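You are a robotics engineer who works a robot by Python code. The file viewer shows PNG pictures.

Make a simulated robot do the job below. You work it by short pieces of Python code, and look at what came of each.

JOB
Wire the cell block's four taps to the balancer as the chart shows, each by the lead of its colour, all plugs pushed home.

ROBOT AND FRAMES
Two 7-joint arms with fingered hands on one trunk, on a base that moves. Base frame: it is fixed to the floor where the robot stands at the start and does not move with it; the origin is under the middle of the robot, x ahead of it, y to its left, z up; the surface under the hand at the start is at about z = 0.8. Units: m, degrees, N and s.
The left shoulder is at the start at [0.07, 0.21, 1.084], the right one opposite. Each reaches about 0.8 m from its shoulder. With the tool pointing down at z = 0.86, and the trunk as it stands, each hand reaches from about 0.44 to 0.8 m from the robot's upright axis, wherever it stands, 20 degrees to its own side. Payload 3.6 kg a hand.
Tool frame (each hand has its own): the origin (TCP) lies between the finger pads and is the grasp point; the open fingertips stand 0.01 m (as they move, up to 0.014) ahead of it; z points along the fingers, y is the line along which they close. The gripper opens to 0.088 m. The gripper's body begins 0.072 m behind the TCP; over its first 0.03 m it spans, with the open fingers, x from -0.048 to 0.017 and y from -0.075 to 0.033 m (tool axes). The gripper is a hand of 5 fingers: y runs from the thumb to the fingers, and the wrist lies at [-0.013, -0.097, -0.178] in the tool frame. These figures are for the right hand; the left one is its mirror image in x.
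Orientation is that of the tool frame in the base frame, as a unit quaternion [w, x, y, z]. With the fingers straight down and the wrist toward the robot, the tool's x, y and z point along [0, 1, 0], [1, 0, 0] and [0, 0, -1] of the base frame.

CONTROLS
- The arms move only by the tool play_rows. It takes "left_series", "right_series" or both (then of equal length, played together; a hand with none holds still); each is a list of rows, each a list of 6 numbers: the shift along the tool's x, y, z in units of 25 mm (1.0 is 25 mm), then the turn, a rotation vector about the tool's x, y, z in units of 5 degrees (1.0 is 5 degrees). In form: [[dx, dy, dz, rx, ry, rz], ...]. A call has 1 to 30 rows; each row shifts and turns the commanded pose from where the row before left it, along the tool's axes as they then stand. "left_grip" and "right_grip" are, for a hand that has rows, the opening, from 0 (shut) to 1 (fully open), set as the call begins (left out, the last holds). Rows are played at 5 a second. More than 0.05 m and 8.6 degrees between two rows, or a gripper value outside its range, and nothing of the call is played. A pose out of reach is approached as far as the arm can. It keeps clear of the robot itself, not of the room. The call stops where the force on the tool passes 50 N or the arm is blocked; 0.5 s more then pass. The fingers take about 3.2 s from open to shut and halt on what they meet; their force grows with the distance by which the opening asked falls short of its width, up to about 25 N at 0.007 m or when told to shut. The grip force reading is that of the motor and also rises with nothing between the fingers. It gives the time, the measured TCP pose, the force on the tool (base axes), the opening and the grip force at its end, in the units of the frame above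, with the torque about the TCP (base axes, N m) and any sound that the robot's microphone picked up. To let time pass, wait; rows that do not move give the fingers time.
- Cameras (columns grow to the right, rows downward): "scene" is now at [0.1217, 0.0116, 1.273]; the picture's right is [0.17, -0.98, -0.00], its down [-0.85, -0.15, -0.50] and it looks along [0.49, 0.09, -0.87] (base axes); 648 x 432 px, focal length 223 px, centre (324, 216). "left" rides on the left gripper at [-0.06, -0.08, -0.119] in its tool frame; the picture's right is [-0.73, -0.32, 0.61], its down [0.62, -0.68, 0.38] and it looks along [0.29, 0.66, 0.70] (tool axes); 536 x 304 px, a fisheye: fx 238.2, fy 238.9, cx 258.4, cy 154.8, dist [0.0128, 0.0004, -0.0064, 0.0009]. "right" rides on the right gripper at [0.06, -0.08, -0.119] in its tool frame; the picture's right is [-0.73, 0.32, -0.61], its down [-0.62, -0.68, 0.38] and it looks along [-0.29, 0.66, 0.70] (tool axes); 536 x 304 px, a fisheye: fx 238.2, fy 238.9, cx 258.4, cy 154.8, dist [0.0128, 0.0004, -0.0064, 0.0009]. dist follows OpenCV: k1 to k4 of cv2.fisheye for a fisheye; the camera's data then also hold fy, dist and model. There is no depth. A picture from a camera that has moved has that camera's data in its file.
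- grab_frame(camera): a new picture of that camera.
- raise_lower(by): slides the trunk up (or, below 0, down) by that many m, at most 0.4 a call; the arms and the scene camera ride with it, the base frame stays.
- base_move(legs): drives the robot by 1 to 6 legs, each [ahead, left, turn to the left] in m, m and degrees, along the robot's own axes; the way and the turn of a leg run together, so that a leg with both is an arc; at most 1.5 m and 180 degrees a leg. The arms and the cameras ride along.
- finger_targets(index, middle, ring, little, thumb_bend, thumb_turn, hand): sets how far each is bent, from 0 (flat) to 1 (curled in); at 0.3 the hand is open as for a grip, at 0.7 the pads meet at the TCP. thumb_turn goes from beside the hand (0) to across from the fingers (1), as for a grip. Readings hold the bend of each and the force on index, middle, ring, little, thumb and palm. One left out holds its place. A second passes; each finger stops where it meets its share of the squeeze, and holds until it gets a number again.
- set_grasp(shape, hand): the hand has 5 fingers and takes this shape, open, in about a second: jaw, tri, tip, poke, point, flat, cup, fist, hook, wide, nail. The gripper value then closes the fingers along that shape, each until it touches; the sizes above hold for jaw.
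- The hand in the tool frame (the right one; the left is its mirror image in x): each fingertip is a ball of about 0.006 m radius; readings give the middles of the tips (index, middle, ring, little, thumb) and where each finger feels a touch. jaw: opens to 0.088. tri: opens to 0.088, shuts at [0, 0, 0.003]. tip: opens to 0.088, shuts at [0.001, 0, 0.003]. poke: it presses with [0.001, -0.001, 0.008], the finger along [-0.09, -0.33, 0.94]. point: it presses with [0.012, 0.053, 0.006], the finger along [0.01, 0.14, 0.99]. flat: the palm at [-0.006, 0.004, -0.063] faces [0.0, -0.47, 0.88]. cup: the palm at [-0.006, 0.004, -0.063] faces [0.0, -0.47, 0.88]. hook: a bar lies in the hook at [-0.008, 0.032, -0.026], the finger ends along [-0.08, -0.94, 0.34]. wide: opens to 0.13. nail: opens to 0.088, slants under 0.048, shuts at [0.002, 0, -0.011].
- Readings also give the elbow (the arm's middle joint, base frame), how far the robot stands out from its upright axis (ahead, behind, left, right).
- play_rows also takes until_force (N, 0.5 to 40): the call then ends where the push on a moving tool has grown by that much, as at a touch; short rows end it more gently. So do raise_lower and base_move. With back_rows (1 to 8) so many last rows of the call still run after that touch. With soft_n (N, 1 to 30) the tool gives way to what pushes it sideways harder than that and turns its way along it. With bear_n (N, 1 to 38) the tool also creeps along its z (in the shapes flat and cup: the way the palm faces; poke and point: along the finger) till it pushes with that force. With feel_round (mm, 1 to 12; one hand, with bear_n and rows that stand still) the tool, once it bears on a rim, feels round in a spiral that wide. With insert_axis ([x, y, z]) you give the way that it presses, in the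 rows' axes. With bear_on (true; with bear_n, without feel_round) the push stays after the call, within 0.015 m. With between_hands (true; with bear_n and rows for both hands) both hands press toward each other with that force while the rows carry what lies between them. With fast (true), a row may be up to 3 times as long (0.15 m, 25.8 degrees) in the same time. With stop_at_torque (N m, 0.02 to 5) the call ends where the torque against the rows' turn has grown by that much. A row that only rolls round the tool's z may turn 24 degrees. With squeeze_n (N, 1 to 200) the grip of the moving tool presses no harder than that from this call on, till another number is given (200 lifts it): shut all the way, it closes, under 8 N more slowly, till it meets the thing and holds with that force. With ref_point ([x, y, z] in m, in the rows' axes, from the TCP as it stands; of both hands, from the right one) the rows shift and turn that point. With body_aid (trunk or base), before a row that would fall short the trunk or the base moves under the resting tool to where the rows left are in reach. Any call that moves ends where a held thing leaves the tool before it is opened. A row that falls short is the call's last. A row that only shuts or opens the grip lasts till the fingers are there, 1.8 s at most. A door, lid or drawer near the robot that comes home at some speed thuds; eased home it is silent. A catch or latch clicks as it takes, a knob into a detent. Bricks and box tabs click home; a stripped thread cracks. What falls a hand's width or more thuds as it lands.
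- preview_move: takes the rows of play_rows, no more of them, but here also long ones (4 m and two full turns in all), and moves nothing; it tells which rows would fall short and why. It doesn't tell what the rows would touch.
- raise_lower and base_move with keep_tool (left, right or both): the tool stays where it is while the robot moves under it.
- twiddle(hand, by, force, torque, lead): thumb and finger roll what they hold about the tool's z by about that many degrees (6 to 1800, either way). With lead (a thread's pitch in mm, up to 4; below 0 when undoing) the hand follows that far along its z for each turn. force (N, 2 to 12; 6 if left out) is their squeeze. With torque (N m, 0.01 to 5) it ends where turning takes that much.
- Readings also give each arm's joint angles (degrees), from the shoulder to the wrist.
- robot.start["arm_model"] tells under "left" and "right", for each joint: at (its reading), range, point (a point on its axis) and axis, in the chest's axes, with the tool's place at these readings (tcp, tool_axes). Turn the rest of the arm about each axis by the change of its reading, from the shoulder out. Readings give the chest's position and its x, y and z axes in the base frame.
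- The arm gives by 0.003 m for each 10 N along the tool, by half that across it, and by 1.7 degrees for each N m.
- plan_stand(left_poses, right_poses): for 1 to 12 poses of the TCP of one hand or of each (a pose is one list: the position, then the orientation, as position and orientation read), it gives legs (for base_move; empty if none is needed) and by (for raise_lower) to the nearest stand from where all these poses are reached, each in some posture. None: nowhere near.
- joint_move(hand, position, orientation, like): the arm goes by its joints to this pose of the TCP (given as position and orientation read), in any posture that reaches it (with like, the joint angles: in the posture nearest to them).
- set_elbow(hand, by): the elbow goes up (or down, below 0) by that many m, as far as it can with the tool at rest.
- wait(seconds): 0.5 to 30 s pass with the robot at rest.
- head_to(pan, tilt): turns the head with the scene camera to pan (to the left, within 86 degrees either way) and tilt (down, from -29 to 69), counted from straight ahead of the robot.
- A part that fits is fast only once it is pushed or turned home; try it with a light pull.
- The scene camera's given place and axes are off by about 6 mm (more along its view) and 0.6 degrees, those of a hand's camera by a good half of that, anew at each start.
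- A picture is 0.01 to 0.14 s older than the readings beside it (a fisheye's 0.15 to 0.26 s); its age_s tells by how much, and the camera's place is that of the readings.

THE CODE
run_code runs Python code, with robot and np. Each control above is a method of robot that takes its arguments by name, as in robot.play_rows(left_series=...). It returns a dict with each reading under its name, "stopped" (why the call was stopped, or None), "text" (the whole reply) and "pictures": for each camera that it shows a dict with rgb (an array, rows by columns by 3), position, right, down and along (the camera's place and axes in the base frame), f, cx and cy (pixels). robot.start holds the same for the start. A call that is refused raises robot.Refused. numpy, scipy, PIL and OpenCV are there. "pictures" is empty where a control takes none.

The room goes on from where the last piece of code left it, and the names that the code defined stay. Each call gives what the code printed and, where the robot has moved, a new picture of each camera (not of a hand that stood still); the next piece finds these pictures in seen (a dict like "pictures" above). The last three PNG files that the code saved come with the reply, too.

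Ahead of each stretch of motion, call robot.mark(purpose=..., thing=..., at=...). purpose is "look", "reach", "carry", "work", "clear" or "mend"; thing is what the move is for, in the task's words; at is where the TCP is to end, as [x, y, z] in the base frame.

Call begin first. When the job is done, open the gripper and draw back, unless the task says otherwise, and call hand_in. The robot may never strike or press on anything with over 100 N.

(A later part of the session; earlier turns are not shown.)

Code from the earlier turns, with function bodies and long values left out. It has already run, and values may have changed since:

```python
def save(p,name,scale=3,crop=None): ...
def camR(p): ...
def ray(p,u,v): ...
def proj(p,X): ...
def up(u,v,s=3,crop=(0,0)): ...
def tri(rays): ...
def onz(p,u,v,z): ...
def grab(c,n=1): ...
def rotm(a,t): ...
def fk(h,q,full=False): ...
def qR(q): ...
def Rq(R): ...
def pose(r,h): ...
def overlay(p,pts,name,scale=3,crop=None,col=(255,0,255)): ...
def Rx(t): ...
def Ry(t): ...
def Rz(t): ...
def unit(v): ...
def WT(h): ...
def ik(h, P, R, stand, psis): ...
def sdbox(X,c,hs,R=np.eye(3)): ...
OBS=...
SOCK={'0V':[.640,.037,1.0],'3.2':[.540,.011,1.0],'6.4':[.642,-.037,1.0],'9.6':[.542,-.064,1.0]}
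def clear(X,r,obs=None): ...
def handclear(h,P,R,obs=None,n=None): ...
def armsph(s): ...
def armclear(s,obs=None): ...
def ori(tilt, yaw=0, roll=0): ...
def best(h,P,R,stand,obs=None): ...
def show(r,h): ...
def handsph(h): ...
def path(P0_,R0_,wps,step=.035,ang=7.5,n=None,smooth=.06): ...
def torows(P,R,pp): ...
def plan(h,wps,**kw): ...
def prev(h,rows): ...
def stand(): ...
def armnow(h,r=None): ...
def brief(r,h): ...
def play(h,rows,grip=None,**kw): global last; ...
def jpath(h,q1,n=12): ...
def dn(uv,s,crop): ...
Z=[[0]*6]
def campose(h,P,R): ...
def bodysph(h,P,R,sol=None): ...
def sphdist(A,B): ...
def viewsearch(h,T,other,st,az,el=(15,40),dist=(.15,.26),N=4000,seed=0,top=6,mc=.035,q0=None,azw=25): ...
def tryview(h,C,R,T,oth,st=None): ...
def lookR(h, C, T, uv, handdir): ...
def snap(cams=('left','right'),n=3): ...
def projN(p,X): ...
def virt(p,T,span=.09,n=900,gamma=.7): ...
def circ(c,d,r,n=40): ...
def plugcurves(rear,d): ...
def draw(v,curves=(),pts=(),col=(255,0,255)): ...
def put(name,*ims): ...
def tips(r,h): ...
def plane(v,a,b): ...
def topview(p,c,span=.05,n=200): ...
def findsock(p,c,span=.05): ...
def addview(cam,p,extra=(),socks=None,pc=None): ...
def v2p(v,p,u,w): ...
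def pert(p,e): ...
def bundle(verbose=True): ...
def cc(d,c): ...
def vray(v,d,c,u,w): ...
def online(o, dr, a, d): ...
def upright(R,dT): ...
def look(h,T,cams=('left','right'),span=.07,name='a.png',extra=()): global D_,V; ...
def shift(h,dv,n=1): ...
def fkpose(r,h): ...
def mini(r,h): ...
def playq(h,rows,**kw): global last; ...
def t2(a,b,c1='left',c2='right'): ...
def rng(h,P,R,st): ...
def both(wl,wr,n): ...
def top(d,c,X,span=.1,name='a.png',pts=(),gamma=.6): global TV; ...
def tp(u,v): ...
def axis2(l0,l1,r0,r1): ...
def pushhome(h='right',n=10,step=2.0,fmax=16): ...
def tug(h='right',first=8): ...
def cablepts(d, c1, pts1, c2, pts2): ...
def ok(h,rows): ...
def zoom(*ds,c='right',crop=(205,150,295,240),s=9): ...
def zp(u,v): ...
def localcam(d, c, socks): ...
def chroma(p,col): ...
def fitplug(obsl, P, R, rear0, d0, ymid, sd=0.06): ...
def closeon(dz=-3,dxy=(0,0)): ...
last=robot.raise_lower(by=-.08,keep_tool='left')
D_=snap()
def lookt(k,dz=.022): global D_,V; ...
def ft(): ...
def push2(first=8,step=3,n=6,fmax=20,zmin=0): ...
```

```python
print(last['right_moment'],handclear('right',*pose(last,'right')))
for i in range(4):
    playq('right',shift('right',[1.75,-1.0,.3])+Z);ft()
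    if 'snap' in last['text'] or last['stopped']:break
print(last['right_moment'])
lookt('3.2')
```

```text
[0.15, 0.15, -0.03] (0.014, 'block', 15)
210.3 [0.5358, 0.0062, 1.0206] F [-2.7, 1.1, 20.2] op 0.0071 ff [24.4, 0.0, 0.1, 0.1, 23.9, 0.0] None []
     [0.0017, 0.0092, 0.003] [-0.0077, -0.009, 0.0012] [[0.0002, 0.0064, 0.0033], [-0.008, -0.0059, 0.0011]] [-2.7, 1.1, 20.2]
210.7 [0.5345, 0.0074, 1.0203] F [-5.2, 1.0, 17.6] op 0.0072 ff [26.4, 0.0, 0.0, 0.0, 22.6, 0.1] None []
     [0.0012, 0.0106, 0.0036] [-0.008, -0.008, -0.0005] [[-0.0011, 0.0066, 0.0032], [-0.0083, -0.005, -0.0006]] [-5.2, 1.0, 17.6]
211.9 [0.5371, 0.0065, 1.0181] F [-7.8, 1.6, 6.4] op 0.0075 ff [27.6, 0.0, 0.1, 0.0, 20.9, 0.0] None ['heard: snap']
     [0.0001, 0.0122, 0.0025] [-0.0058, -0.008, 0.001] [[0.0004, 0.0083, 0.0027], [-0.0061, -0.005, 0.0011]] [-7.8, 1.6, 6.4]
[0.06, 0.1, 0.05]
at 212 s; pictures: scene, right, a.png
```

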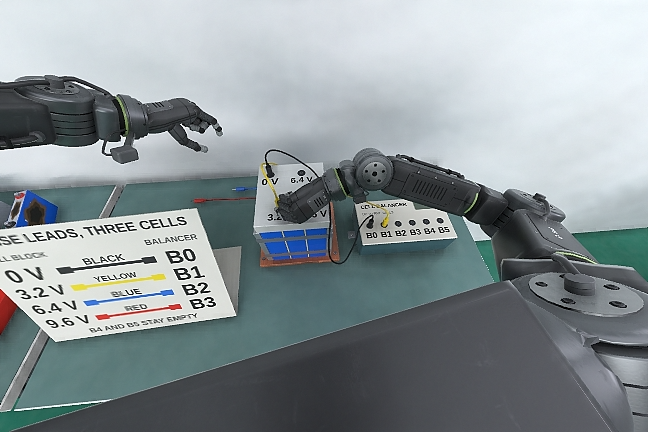

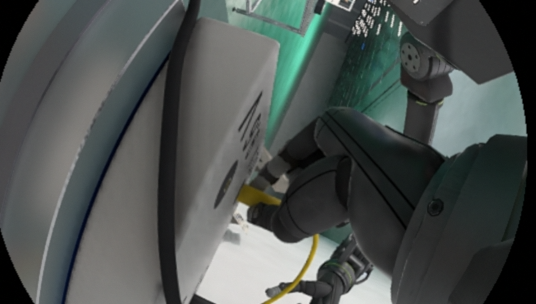

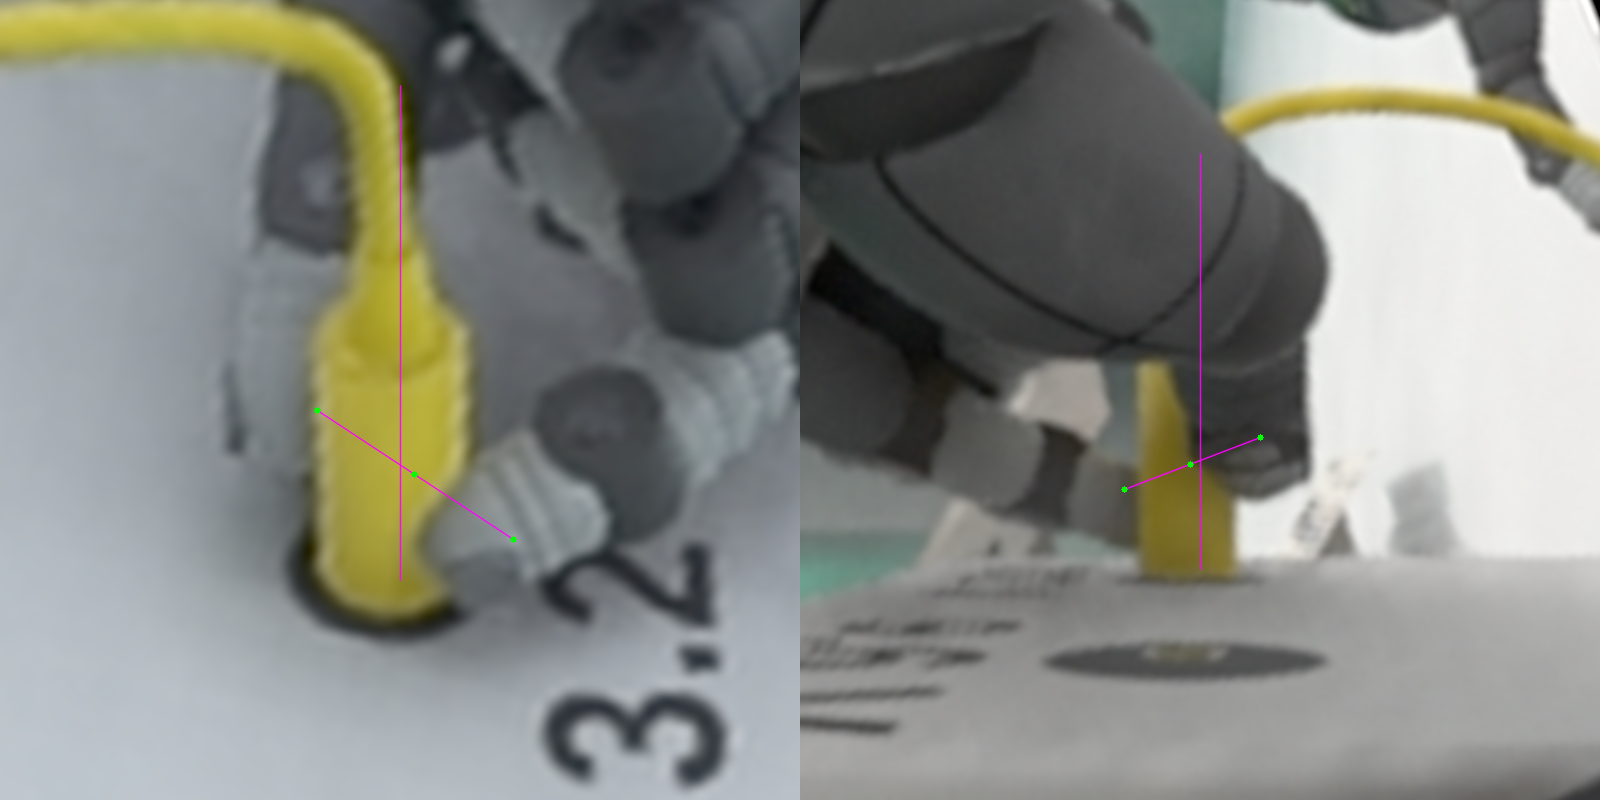

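```python
playq('right',shift('right',[-3.6,1.0,6],3)+Z*2);ft()
for i in range(3):
    F=np.array(last.get('right_mean force',last['right_contact_force']))
    if F[2]<-1.5 or last['stopped']:break
    playq('right',shift('right',[0,0,np.clip((F[2]+2.5)/1.7,1,4)])+Z*2);ft()
lookt('3.2')
```

```text
213.1 [0.5368, 0.0061, 1.0187] F [-2.16, 1.6, -0.04] op 0.0074 ff [24.4, 0.0, 0.0, 0.1, 21.6, 0.0] None []
     [0.0013, 0.0095, 0.0033] [-0.0049, -0.008, 0.0013] [[0.0007, 0.0078, 0.0036], [-0.0055, -0.0051, 0.0015]] [-2.4, 1.1, 0.6]
213.9 [0.5369, 0.0061, 1.0189] F [-2.94, 1.6, -0.43] op 0.0074 ff [24.6, 0.0, 0.1, 0.1, 21.2, 0.0] None []
     [0.0013, 0.0095, 0.0033] [-0.0049, -0.008, 0.0013] [[0.0008, 0.0079, 0.0029], [-0.0052, -0.0051, 0.0009]] [-2.3, 0.8, -0.3]
214.6 [0.5371, 0.0067, 1.0185] F [-2.25, 1.16, -2.57] op 0.0073 ff [23.6, 0.0, 0.0, 0.0, 20.9, 0.0] None []
     [0.0013, 0.0095, 0.0033] [-0.0049, -0.008, 0.0013] [[0.0013, 0.0087, 0.0034], [-0.0056, -0.0047, 0.0007]] [-2.5, 0.7, -2.9]
at 215 s; pictures: scene, a.png
```

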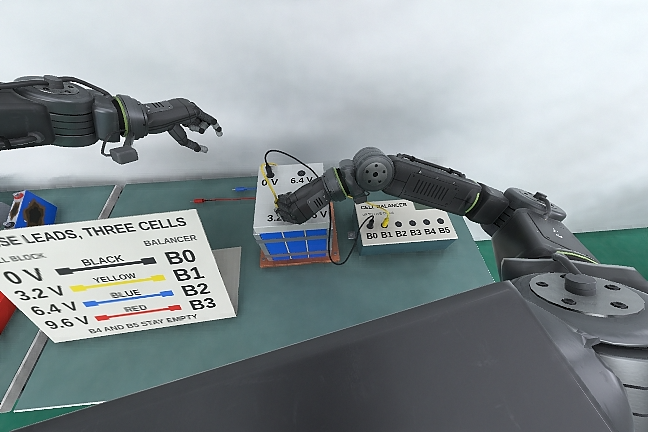

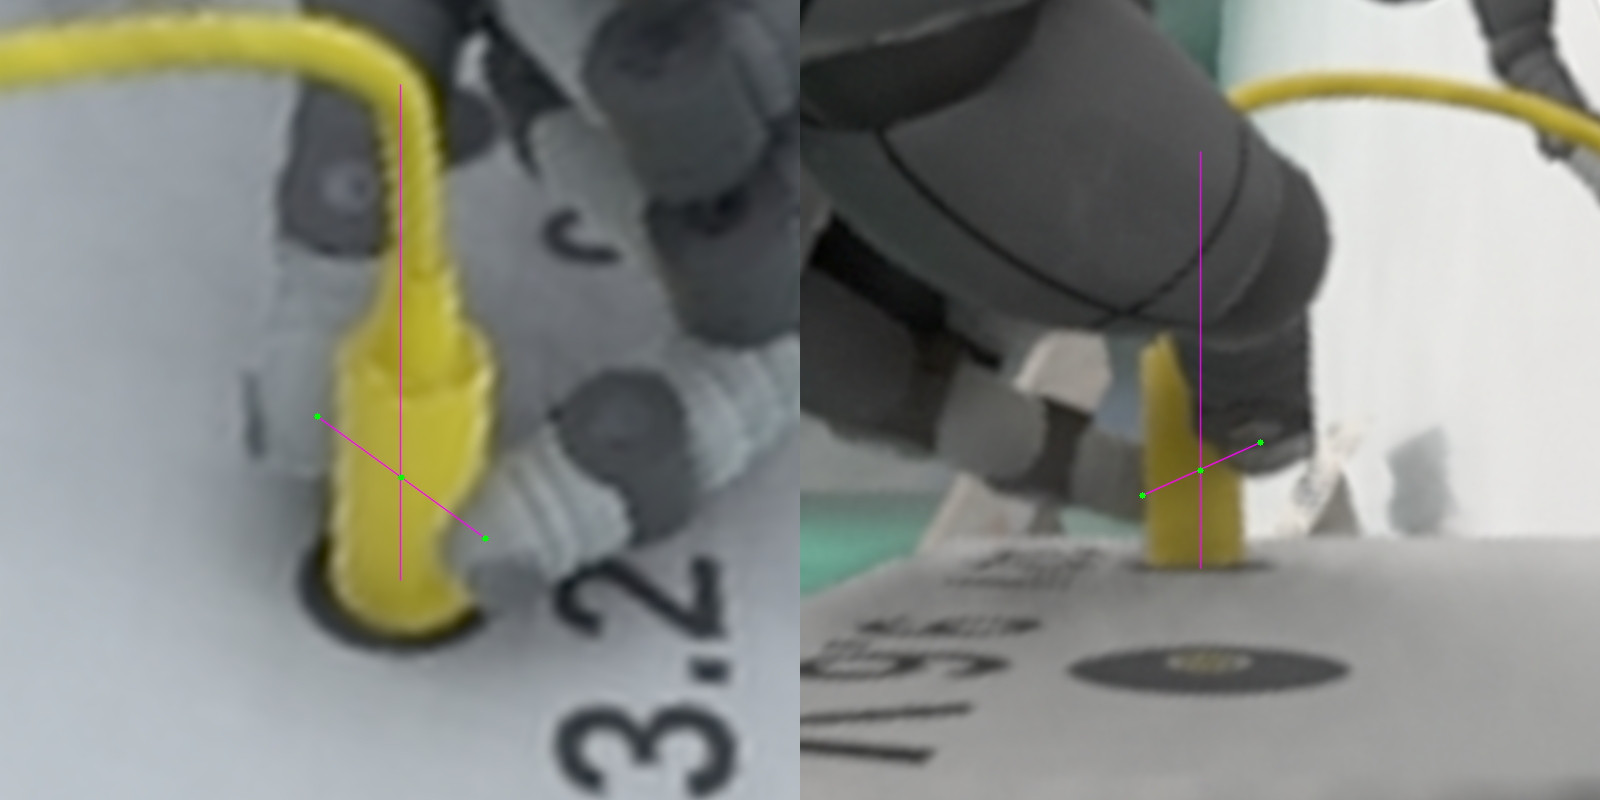

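```python
st=stand();print(st,OBS)
for cz in(1.206,1.25,1.29,1.33):
    s=(st[0],st[1],st[2],cz);print('chest',cz)
    for nm,P_,R_ in[('blu pick',[.7786,-.436,.81],ori(-40,1.3,-2)),('pull',[.775,-.67,1.10],ori(-30,-5)),('pull low',[.775,-.72,.95],ori(-30,-5)),('B2',[.5568,-.30,.90],ori(55,-10)),('farB',[.775,-.2,.81],ori(35,0,-1)),('6.4',[.6388,-.04,1.025],ori(-50,130)),('red pick',[.7453,-.304,.81],ori(-32,1.3,-2)),('B3',[.5579,-.34,.90],ori(55,-10)),('9.6',[.54,-.068,1.025],ori(-52,150))]:
        print('  ',nm,best('right',P_,R_,s),handclear('right',np.array(P_),R_))
```

```text
(0.1423, -0.0784, np.float64(11.9054778871738), 1.2067) {'table': (array([0.53, 0.3 , 0.78]), array([0.31, 0.84, 0.02]), array([[1., 0., 0.],
       [0., 1., 0.],
       [0., 0., 1.]])), 'wall': (array([1.355, 0.   , 1.   ]), array([0.5, 3. , 2. ]), array([[ 0.9996, -0.0279,  0.    ],
       [ 0.0279,  0.9996,  0.    ],
       [ 0.    ,  0.    ,  1.    ]])), 'block': (array([ 0.585, -0.014,  0.902]), array([0.089, 0.088, 0.102]), array([[ 0.9996, -0.0279,  0.    ],
       [ 0.0279,  0.9996,  0.    ],
       [ 0.    ,  0.    ,  1.    ]])), 'bal': (array([ 0.575 , -0.3155,  0.8355]), array([0.07  , 0.131 , 0.0355]), array([[ 0.9996, -0.0279,  0.    ],
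       [ 0.0279,  0.9996,  0.    ],
       [ 0.    ,  0.    ,  1.    ]])), 'chart': (array([0.4148, 0.3578, 0.932 ]), array([0.153, 0.21 , 0.003]), array([[ 0.4977, -0.0811, -0.8636],
       [ 0.0405,  0.9967, -0.0702],
       [ 0.8664,  0.    ,  0.4993]])), 'cab0': (array([ 0.555, -0.21 ,  0.91 ]), array([0.012, 0.025, 0.04 ]), array([[1., 0., 0.],
       [0., 1., 0.],
       [0., 0., 1.]])), 'cabV': (array([0.635, 0.   , 1.04 ]), array([0.012, 0.045, 0.04 ]), array([[1., 0., 0.],
       [0., 1., 0.],
       [0., 0., 1.]])), 'p1': (array([ 0.5557, -0.2545,  0.9059]), array([0.008, 0.008, 0.035]), array([[1., 0., 0.],
       [0., 1., 0.],
       [0., 0., 1.]]))}
chest 1.206
   blu pick (-50, array([ 22.,  38., -22.,  78.,  -5., -67.,  16.]), 14, (0.03, 'bal', 0)) (0.017, 'table', 15)
   pull (30, array([-35., 111.,  19.,  64.,  80., -46.,   4.]), 31, (0.143, 'wall', 0)) (0.06, 'wall', 6)
   pull low (0, array([ 75.,  73., -90.,  46.,  69., -36.,  -5.]), 44, (0.14, 'wall', 0)) (0.061, 'wall', 6)
   B2 (30, array([-47., 116., -26., 126., 103.,  51.,  45.]), 18, (0.085, 'bal', 1)) (0.013, 'bal', 18)
   farB (-20, array([  39.,   50.,  -59.,   78., -114.,   25., -135.]), 37, (0.04, 'bal', 2)) (0.012, 'table', 18)
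   6.4 (10, array([  96.,   55., -108.,  117.,  -65.,   21.,   85.]), 27, (0.127, 'block', 0)) (-0.011, 'cabV', 17)
   red pick (10, array([  70.,   47., -105.,   89., -153.,   74., -113.]), 7, (0.02, 'cab0', 1)) (0.002, 'bal', 0)
   B3 (30, array([-42., 116., -34., 120.,  94.,  52.,  54.]), 24, (0.096, 'bal', 1)) (0.013, 'bal', 18)
   9.6 (10, array([  99.,   64., -114.,  128.,  -41.,   30.,   49.]), 16, (0.129, 'cab0', 0)) (0.024, 'block', 15)
chest 1.25
   blu pick (-70, array([ 19.,  25.,  -7.,  69., -18., -58.,   8.]), 23, (0.033, 'bal', 0)) (0.017, 'table', 15)
   pull (40, array([-37., 116.,   6.,  65.,  86., -35.,  11.]), 29, (0.142, 'wall', 1)) (0.06, 'wall', 6)
   pull low (10, array([  77.,   69., -108.,   39.,   81.,  -26.,   -4.]), 37, (0.141, 'wall', 0)) (0.061, 'wall', 6)
   B2 (0, array([ 29.,  91., -90., 119.,  93.,  28.,  38.]), 25, (0.084, 'bal', 1)) (0.013, 'bal', 18)
   farB (20, array([  70.,   45., -118.,   70.,  111.,    3.,   30.]), 29, (0.044, 'bal', 1)) (0.012, 'table', 18)
   6.4 (10, array([  88.,   54., -107.,  115.,  -67.,   18.,   80.]), 29, (0.126, 'block', 0)) (-0.011, 'cabV', 17)
   red pick (0, array([ 55.,  44., -90.,  82.,  18., -72.,  62.]), 9, (0.021, 'cab0', 0)) (0.002, 'bal', 0)
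   B3 (0, array([ 28.,  94., -90., 114.,  79.,  30.,  54.]), 30, (0.096, 'bal', 1)) (0.013, 'bal', 18)
   9.6 (10, array([  91.,   63., -113.,  126.,  -43.,   27.,   44.]), 18, (0.128, 'cab0', 0)) (0.024, 'block', 15)
chest 1.29
   blu pick (-80, array([ 21.,  19.,  -1.,  59., -27., -49.,   7.]), 32, (0.033, 'bal', 0)) (0.017, 'table', 15)
   pull (0, array([ 85.,  79., -90.,  65.,  58., -51.,   6.]), 30, (0.143, 'wall', 0)) (0.06, 'wall', 6)
   pull low (20, array([  73.,   62., -119.,   29.,  101.,  -19.,  -12.]), 27, (0.137, 'wall', 0)) (0.061, 'wall', 6)
   B2 (0, array([ 26.,  85., -90., 111.,  90.,  31.,  40.]), 33, (0.084, 'bal', 1)) (0.013, 'bal', 18)
   farB (-20, array([ 38.,  41., -64.,  59.,  88., -15.,  19.]), 57, (0.038, 'bal', 1)) (0.012, 'table', 18)
   6.4 (10, array([  82.,   53., -107.,  111.,  -65.,   15.,   74.]), 33, (0.125, 'block', 0)) (-0.011, 'cabV', 17)
   red pick (-10, array([ 44.,  39., -77.,  74.,  10., -68.,  58.]), 13, (0.022, 'cab0', 0)) (0.002, 'bal', 0)
   B3 (0, array([ 25.,  87., -90., 106.,  78.,  33.,  54.]), 38, (0.096, 'bal', 1)) (0.013, 'bal', 18)
   9.6 (10, array([  83.,   61., -111.,  122.,  -43.,   26.,   38.]), 22, (0.127, 'cab0', 0)) (0.024, 'block', 15)
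chest 1.33
   blu pick (-90, array([ 25.,  14.,   6.,  45., -38., -39.,  11.]), 37, (0.031, 'bal', 0)) (0.017, 'table', 15)
   pull (0, array([ 79.,  78., -90.,  63.,  57., -45.,  10.]), 36, (0.143, 'wall', 1)) (0.06, 'wall', 6)
   pull low None (0.061, 'wall', 6)
   B2 (-20, array([-26.,  70., -29., 103.,  66.,  18.,  52.]), 40, (0.087, 'bal', 1)) (0.013, 'bal', 18)
   farB (40, array([  63.,   29., -136.,   45.,   79.,   19.,   80.]), 11, (0.027, 'bal', 0)) (0.012, 'table', 18)
   6.4 (10, array([  76.,   51., -106.,  107.,  -60.,   13.,   64.]), 37, (0.124, 'block', 0)) (-0.011, 'cabV', 17)
   red pick (-10, array([ 42.,  34., -78.,  63.,   7., -62.,  60.]), 19, (0.021, 'cab0', 0)) (0.002, 'bal', 0)
   B3 (-10, array([-15.,  78., -46.,  98.,  65.,  29.,  61.]), 46, (0.098, 'bal', 1)) (0.013, 'bal', 18)
   9.6 (10, array([  75.,   59., -110.,  118.,  -41.,   25.,   31.]), 26, (0.127, 'cab0', 0)) (0.024, 'block', 15)
at 215 s; pictures: none, as the robot has not moved
```

```python
OBS['p32']=(SOCK['3.2']+[0,0,.03],np.array([.008,.008,.035]),np.eye(3))
robot.mark(purpose="clear",thing="yellow lead's plug in the 3.2 V tap",at=[0.524,-0.017,1.115])
playq('right',Z*2+shift('right',[-13,-23,12],3),right_grip=.25)
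last=robot.raise_lower(by=.082,keep_tool='left');brief(last,'right')
print(last['left_position'],last['left_joint angles'])
D_=snap(('left','right','scene'))
put('a.png',virt(cc(D_,'left'),[.585,-.02,1.02],span=.22,n=800)['rgb'],virt(cc(D_,'scene'),[.68,-.28,.85],span=.55,n=800)['rgb'])
```

```text
217.0 [0.5234, -0.0174, 1.0341] F [-0.6, -0.3, -0.4] op 0.0206 ff [0.0, 0.0, 0.1, 0.0, 0.0, 0.0] None []
t 218.8 right P [ 0.5252 -0.0166  1.1157] F [-0.6, 0.3, -0.2] open 0.0206 grip 0.0 ff [0.0, 0.0, 0.0, 0.0, 0.1, 0.0] q [41.6, 54.3, -52.7, 132.2, 98.0, -41.6, -108.0] chest [0.142, -0.0796, 1.2902] arm (0.164, 'cabV', 0) stopped None
[0.6533, 0.1431, 1.1] [117.3, 45.3, -139.0, 103.9, 12.3, 11.2, 84.2]
at 219 s; pictures: scene, right, a.png
```

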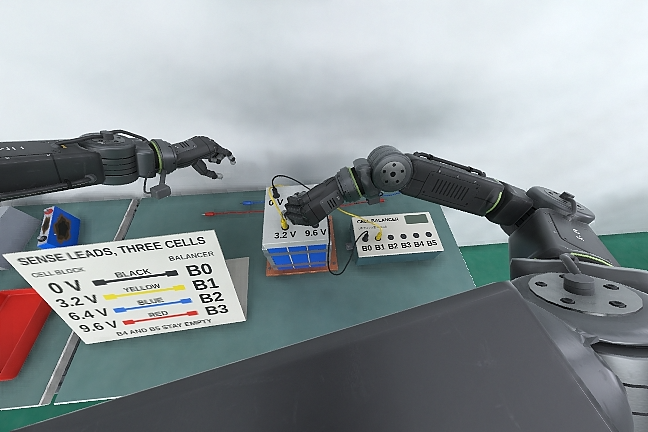

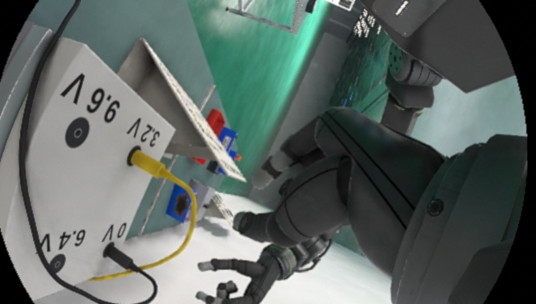

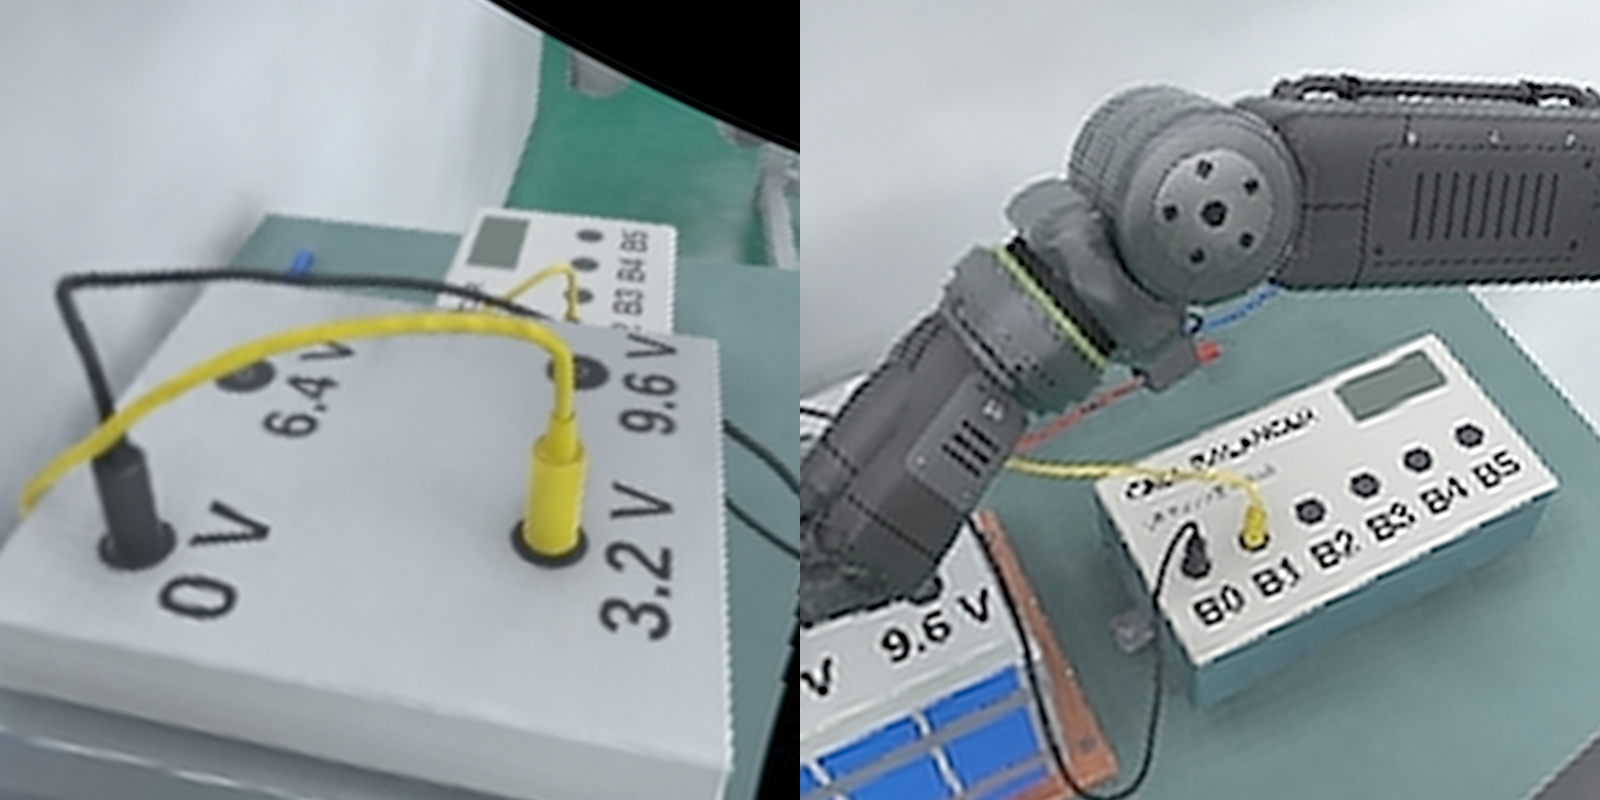

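```python
DK=D_
V={c:virt(cc(D_,c),[.615,-.03,1.03],span=.18,n=800) for c in('left','right')}
put('a.png',*[draw(V[c],[np.array([SOCK['6.4'],SOCK['6.4']+[0,0,.055]])]) for c in V])
```

```text
at 219 s; pictures: a.png
```

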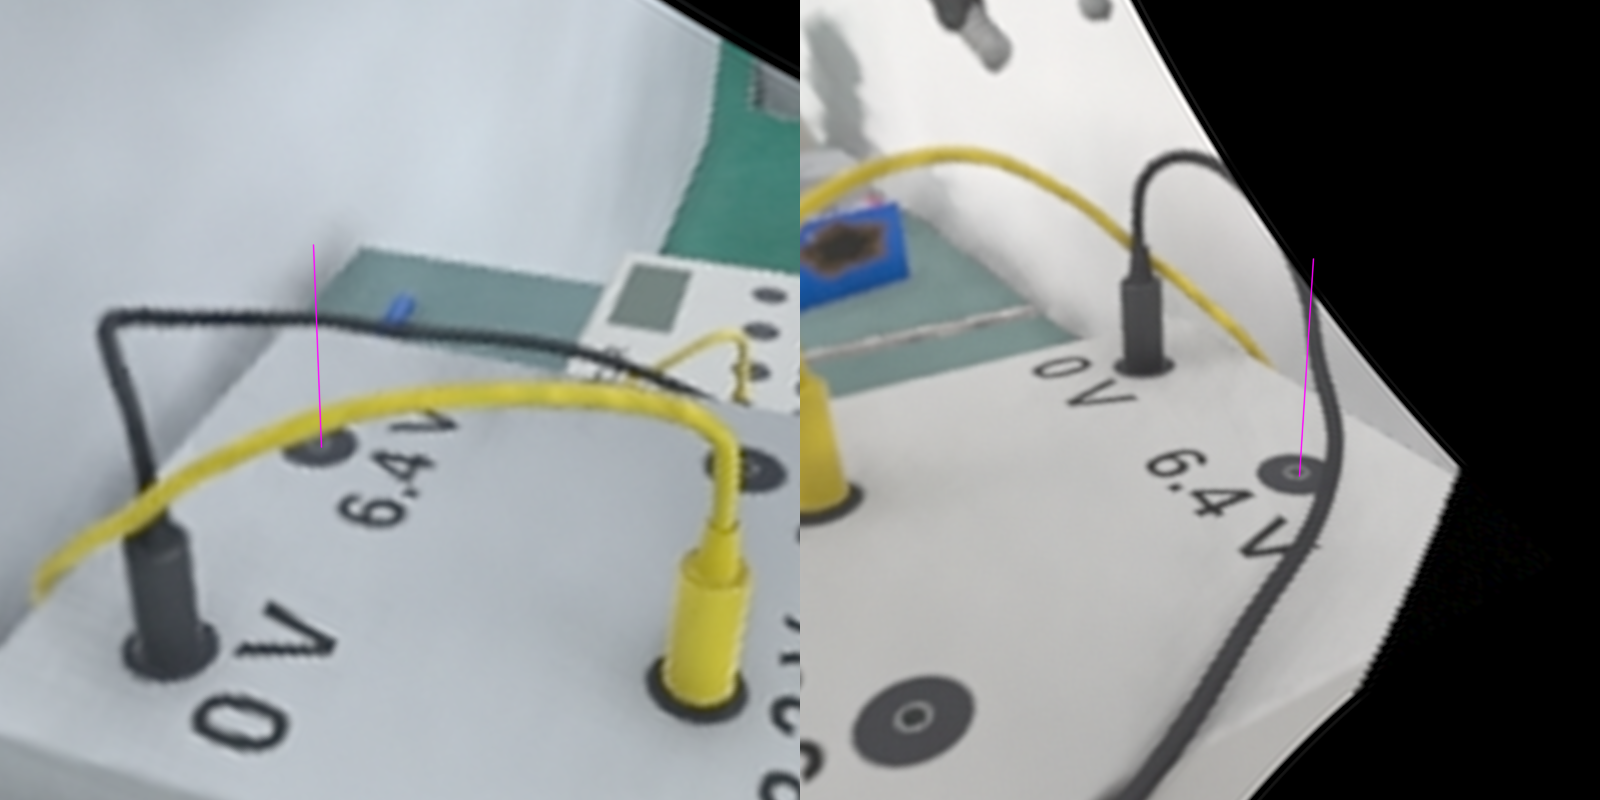

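```python
def curve3(v1,pts1,v2,pts2):
    q=np.array(pts2,float);s=np.r_[0,np.cumsum(np.linalg.norm(np.diff(q,axis=0),axis=1))];t=np.linspace(0,s[-1],400);Q=np.stack([np.interp(t,s,q[:,k]) for k in(0,1)],1);out=[]
    for a in pts1:
        c=[tri([ray(v1,*a),ray(v2,*b)]) for b in Q];i=int(np.argmin([np.max(e) for _,e in c]));out.append(c[i][0]);print(a,Q[i].round(),c[i][0],np.max(c[i][1]))
    return np.array(out)
BLK=curve3(V['left'],[(125,400),(110,320),(200,317),(260,318),(320,322),(380,332),(450,340),(520,342),(600,355),(680,388)],V['right'],[(340,260),(340,190),(360,163),(385,155),(415,168),(460,215),(500,280),(515,350),(535,420),(532,480),(510,545),(450,615),(390,720),(325,798)])
Rp=ori(-40,1.3,-2);G=np.array([.7786,-.4368,.8057])
Pp=G-Rp@np.array([0,0,.0035])
wps=[([.58,-.20,1.13],ori(-30,95)),([.72,-.38,1.05],ori(-25,25)),(Pp+[0,0,.075],Rp)]
rows=plan('right',wps,ang=7.8);prev('right',rows)
P,R=pose(last,'right')
for p in path(P,R,wps,ang=7.8)[::3]:
    print(p[0]);rng('right',*p,stand())
```

```text
(125, 400) [350. 176.] [0.6398 0.0373 1.0644] 0.1
(110, 320) [411. 166.] [0.6512 0.0223 1.0693] 0.9
(200, 317) [475. 240.] [ 0.651  -0.0075  1.0556] 0.0
(260, 318) [349. 178.] [0.626  0.012  1.0704] 0.1
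(320, 322) [340. 206.] [0.6184 0.0026 1.0663] 0.1
(380, 332) [340. 256.] [ 0.6114 -0.0101  1.0589] 0.0
(450, 340) [522. 511.] [ 0.6175 -0.0709  1.0231] 0.1
(520, 342) [484. 575.] [ 0.6017 -0.0804  1.0207] 0.0
(600, 355) [419. 668.] [ 0.5824 -0.0893  1.0161] 0.0
(680, 388) [326. 796.] [ 0.5618 -0.0959  1.0069] 0.0
rows 24 hand clearance (0.051, 'wall', 12)
every row is in reach
right fingertips at the last pose, as now bent (base frame): [[0.796, -0.437, 0.88], [0.776, -0.414, 0.919], [0.774, -0.421, 0.934], [0.773, -0.425, 0.944], [0.762, -0.437, 0.882]]
[ 0.5288 -0.0285  1.1166]
     [(-60, -78, 2, 132), (-45, -64, 10, 159), (-30, -50, 10, 174), (-15, -36, 10, 174), (0, -22, 10, 174), (15, -11, 10, 174), (30, -12, 5, 181), (30, -12, 5, 181), (45, -24, 5, 179)]
     [(-60, 78, 2, 132), (-45, 64, 10, 159), (-30, 50, 10, 174), (-15, 36, 10, 174), (0, 22, 10, 174), (15, 11, 10, 174), (30, 12, 5, 181), (30, 12, 5, 181), (45, 24, 5, 179)]
[ 0.5482 -0.0937  1.1217]
     [(-45, -68, 4, 190), (-30, -53, 4, 230), (-15, -39, 4, 237), (0, -25, 4, 237), (15, -11, 4, 236), (15, -11, 4, 236), (30, -4, 4, 230), (45, -18, 4, 235)]
     [(-45, 68, 4, 190), (-30, 53, 4, 230), (-15, 39, 4, 237), (0, 25, 4, 237), (15, 11, 4, 236), (15, 11, 4, 236), (30, 4, 4, 230), (45, 18, 4, 235)]
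[ 0.5677 -0.1589  1.1268]
     [(-45, -78, 2, 205), (-30, -64, 2, 260), (-15, -49, 2, 277), (0, -35, 2, 276), (15, -21, 2, 276), (30, -6, 2, 276), (45, -7, 2, 275), (60, -22, 0, 275)]
     [(-45, 78, 2, 205), (-30, 64, 2, 260), (-15, 49, 2, 277), (0, 35, 2, 276), (15, 21, 2, 276), (30, 6, 2, 276), (45, 7, 2, 275), (60, 22, 0, 275)]
[ 0.5972 -0.2216  1.12  ]
     [(-30, -71, 5, 272), (-15, -57, 5, 282), (0, -43, 5, 281), (15, -29, 5, 281), (30, -15, 5, 280), (45, -2, 5, 284), (60, -13, 1, 282)]
     [(-30, 71, 5, 272), (-15, 57, 5, 282), (0, 43, 5, 281), (15, 29, 5, 281), (30, 15, 5, 280), (45, 2, 3, 284), (60, 13, 1, 282)]
[ 0.6427 -0.2806  1.0942]
     [(-30, -69, 10, 268), (-15, -57, 10, 266), (0, -44, 10, 265), (15, -32, 10, 264), (30, -21, 10, 264), (45, -14, 10, 268), (60, -17, 3, 280)]
     [(-30, 69, 10, 268), (-15, 57, 6, 266), (30, 21, 10, 264), (60, 17, 3, 280), (120, 63, 3, 265)]
[ 0.6885 -0.3395  1.068 ]
     [(-45, -79, 1, 215), (-30, -70, 10, 237), (-15, -60, 20, 234), (0, -50, 20, 232), (15, -40, 20, 231), (30, -31, 20, 231), (45, -24, 17, 234), (60, -22, 4, 244), (120, -52, 2, 233)]
     [(-45, 79, 1, 215), (0, 50, 8, 232), (15, 40, 20, 231), (30, 31, 20, 231), (45, 24, 6, 234), (120, 52, 4, 233)]
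[ 0.73   -0.389   1.0199]
     [(-45, -77, 3, 195), (-30, -71, 9, 194), (-15, -64, 16, 191), (0, -57, 23, 188), (15, -49, 6, 186), (15, -49, 1, 186), (30, -42, 16, 185), (45, -35, 16, 185), (60, -29, 4, 188), (120, -37, 4, 192)]
     [(-30, 71, 2, 194), (-15, 64, 14, 191), (0, 57, 20, 188), (15, 49, 6, 186), (15, 49, 1, 186), (30, 42, 16, 185), (45, 35, 14, 185), (60, 29, 4, 188), (120, 37, 4, 192)]
[ 0.7629 -0.4199  0.9282]
     [(-90, -67, 13, 70), (-75, -69, 11, 93), (-60, -70, 10, 114), (-45, -70, 10, 118), (-30, -68, 12, 116), (-15, -66, 14, 116), (0, -62, 18, 117), (15, -57, 23, 119), (30, -52, 4, 123)]
     [(-15, 66, 1, 116), (0, 62, 6, 117), (15, 57, 10, 119), (30, 52, 4, 123)]
at 219 s; pictures: scene
```

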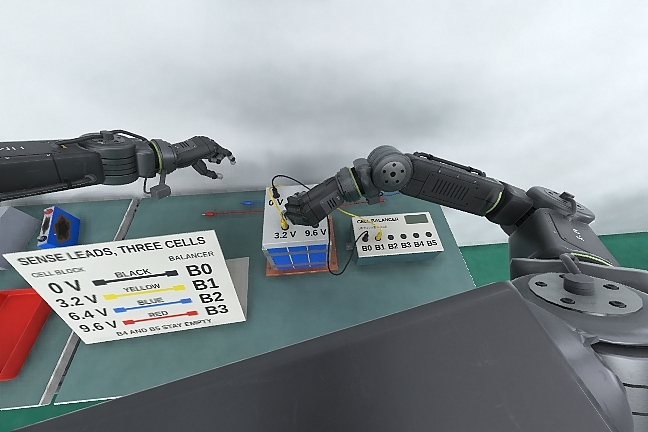

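```python
wps=[([.64,-.19,1.13],ori(-32,100)),([.73,-.38,1.05],ori(-25,25)),(Pp+[0,0,.055],Rp)]
rows=plan('right',wps,ang=7.8)
if ok('right',rows):
    robot.mark(purpose="reach",thing="blue lead's right plug",at=[float(x) for x in Pp])
    play('right',rows+Z*2)
    D_=snap(('right','scene'));top(D_,'right',G,span=.1,pts=tips(last,'right')+[G])
```

```text
rows 24 hand clearance (0.048, 'bal', 0)
t 224.2 right P [ 0.7769 -0.4333  0.8636] F [0.4, 0.2, 0.8] open 0.0207 grip 0.0 ff [0.0, 0.1, 0.1, 0.0, 0.1, 0.0] q [36.4, 48.2, -56.6, 72.6, 6.0, -63.7, 37.8] chest [0.1425, -0.0801, 1.2905] arm (0.078, 'bal', 1) stopped None
   > left_mean force: [-0.11, 0.18, -0.09]
   > right_mean force: [0.46, -0.56, -0.63]
   > right joints allow a turn about the tool's z of: [70.0, -80.0]
at 224 s; pictures: scene, right, a.png
```

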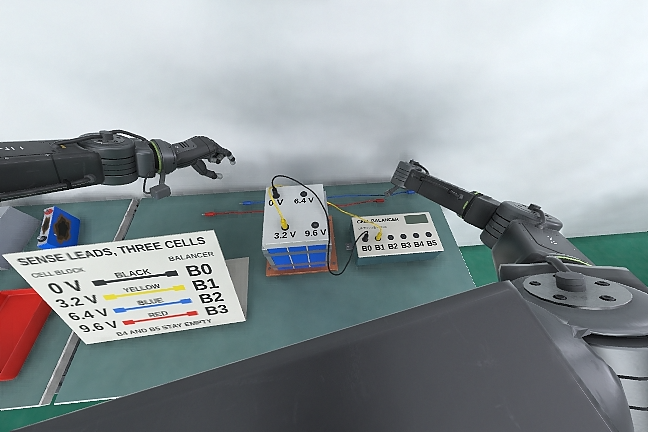

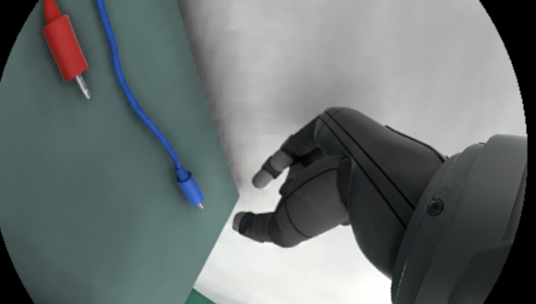

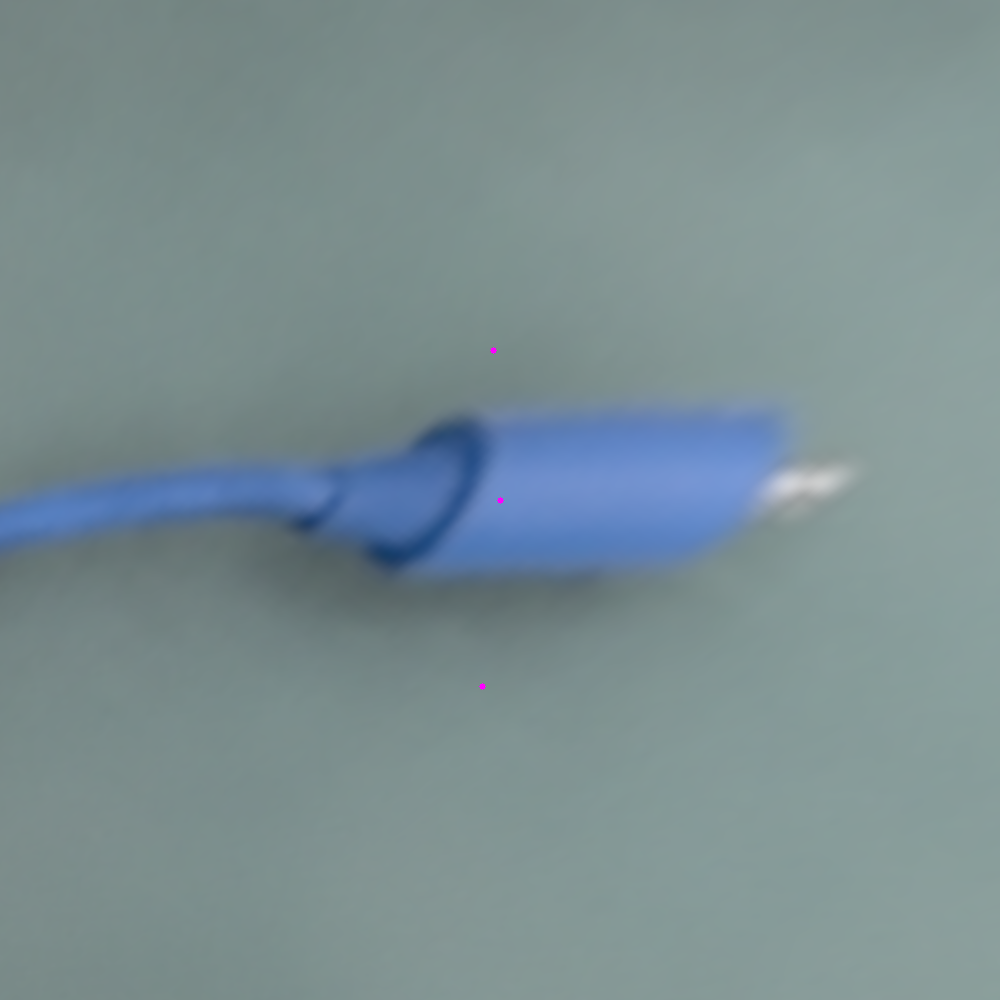

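```python
G=tp(503,491);print(G)
P,R=pose(last,'right');mid=np.mean(tips(last,'right'),0)
Pt=P+(G-mid)+[0,0,.008]
playq('right',plan('right',[(Pt,Rp)],n=4))
playq('right',shift('right',[0,0,-11],4)+Z,until_force=2.5);ft()
print(tips(last,'right'))
D_=snap(('right',));put('a.png',*zoom(D_))
```

```text
[ 0.7794 -0.4372  0.8057]
rows 4 hand clearance (0.023, 'table', 15)
225.5 [0.7812, -0.4363, 0.8164] F [0.7, -0.3, 0.4] op 0.0207 ff [0.1, 0.0, 0.0, 0.0, 0.0, 0.0] None []
226.9 [0.7829, -0.4356, 0.8101] F [0.4, 0.0, 1.5] op 0.0206 ff [0.8, 0.1, 0.0, 0.0, 0.0, 0.1] stopped in row 4 (right hand): the force on the tool changed by as much as was asked; the commanded pose now lies on the row's line, as far along as the tool got []
     [-0.0003, 0.0167, 0.0046] [0.0006, -0.0169, 0.0028] [[0.0024, 0.0192, 0.0104]] [0.4, 0.0, 1.5]
[array([ 0.7996, -0.4384,  0.8062]), array([ 0.766 , -0.4374,  0.8082])]
at 227 s; pictures: scene, right, a.png
```

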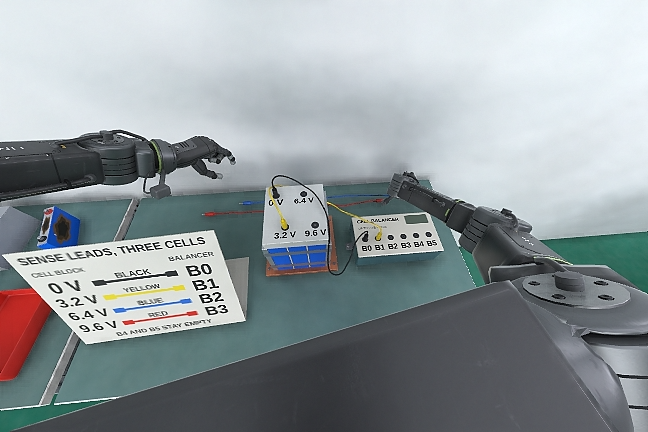

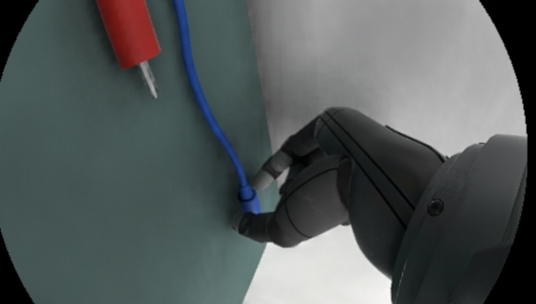

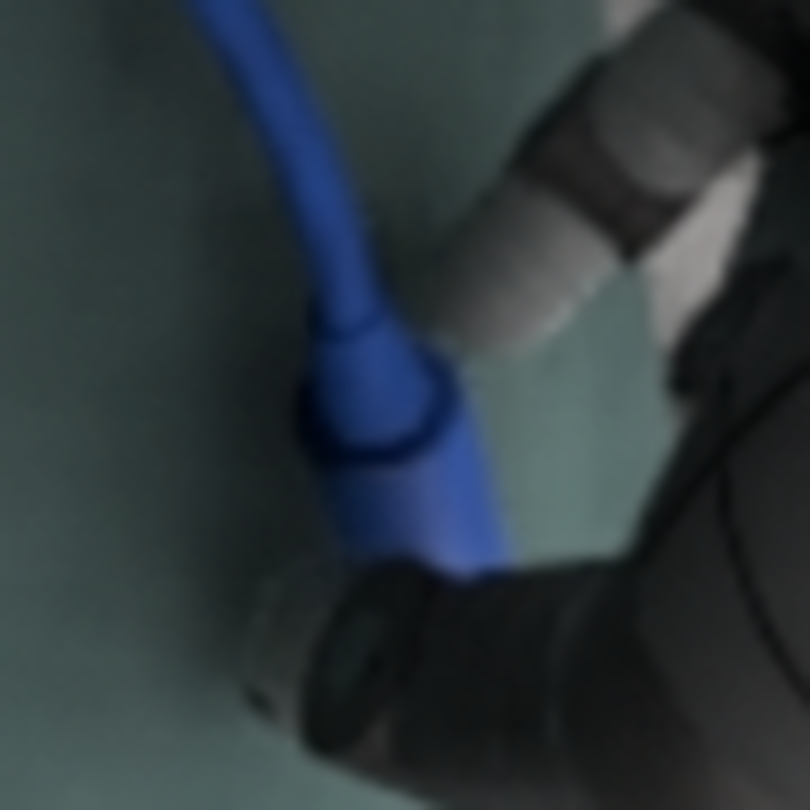

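```python
P,R=pose(last,'right');print(armclear(armnow('right',last)))
Rp2=ori(-40,1.3,2)
playq('right',plan('right',[(P+[-.003,0,-.0012],Rp2)],n=2)+Z);ft();print(tips(last,'right'),armclear(armnow('right',last)))
playq('right',shift('right',[0,0,-2.5],2)+Z*3,right_grip=0);ft();print(tips(last,'right'))
d0=snap(('right',))
robot.mark(purpose="carry",thing="blue lead's plug to B2",at=[0.557,-0.30,0.92])
playq('right',shift('right',[0,-8,25],3)+Z);ft()
D_=snap(('right',));put('a.png',*zoom(d0,D_))
```

```text
(0.027, 'bal', 1)
rows 2 hand clearance (0.017, 'table', 15)
227.7 [0.779, -0.4338, 0.8097] F [1.1, 0.5, 1.7] op 0.0206 ff [0.0, 0.0, 0.0, 0.1, 1.7, 0.0] None []
     [-0.0003, 0.0167, 0.0046] [-0.0011, -0.0157, 0.0018] [[0.0024, -0.0183, 0.0095]] [1.1, 0.5, 1.7]
[array([ 0.7959, -0.4365,  0.8069]), array([ 0.7634, -0.4362,  0.8085])] (0.016, 'bal', 1)
229.3 [0.7799, -0.4344, 0.8088] F [1.4, 0.71, 6.25] op 0.0028 ff [31.1, 0.1, 0.0, 0.0, 24.8, 0.0] None []
     [0.0002, 0.0095, 0.005] [-0.0015, -0.0091, 0.0022] [[0.0015, 0.0075, 0.0053], [-0.0011, -0.0066, 0.0017]] [2.6, 0.7, 6.1]
[array([ 0.7896, -0.4372,  0.8052]), array([ 0.7709, -0.4372,  0.8077])]
230.5 [0.7773, -0.4435, 0.8308] F [0.1, 0.4, 0.5] op 0.0042 ff [12.1, 0.0, 0.1, 0.1, 12.1, 0.1] None []
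     [0.0027, 0.0081, 0.0042] [-0.0026, -0.0113, 0.0021] [[0.0029, 0.0052, 0.0043], [-0.0002, -0.0077, 0.0028]] [0.1, 0.4, 0.5]
at 231 s; pictures: scene, right, a.png
```

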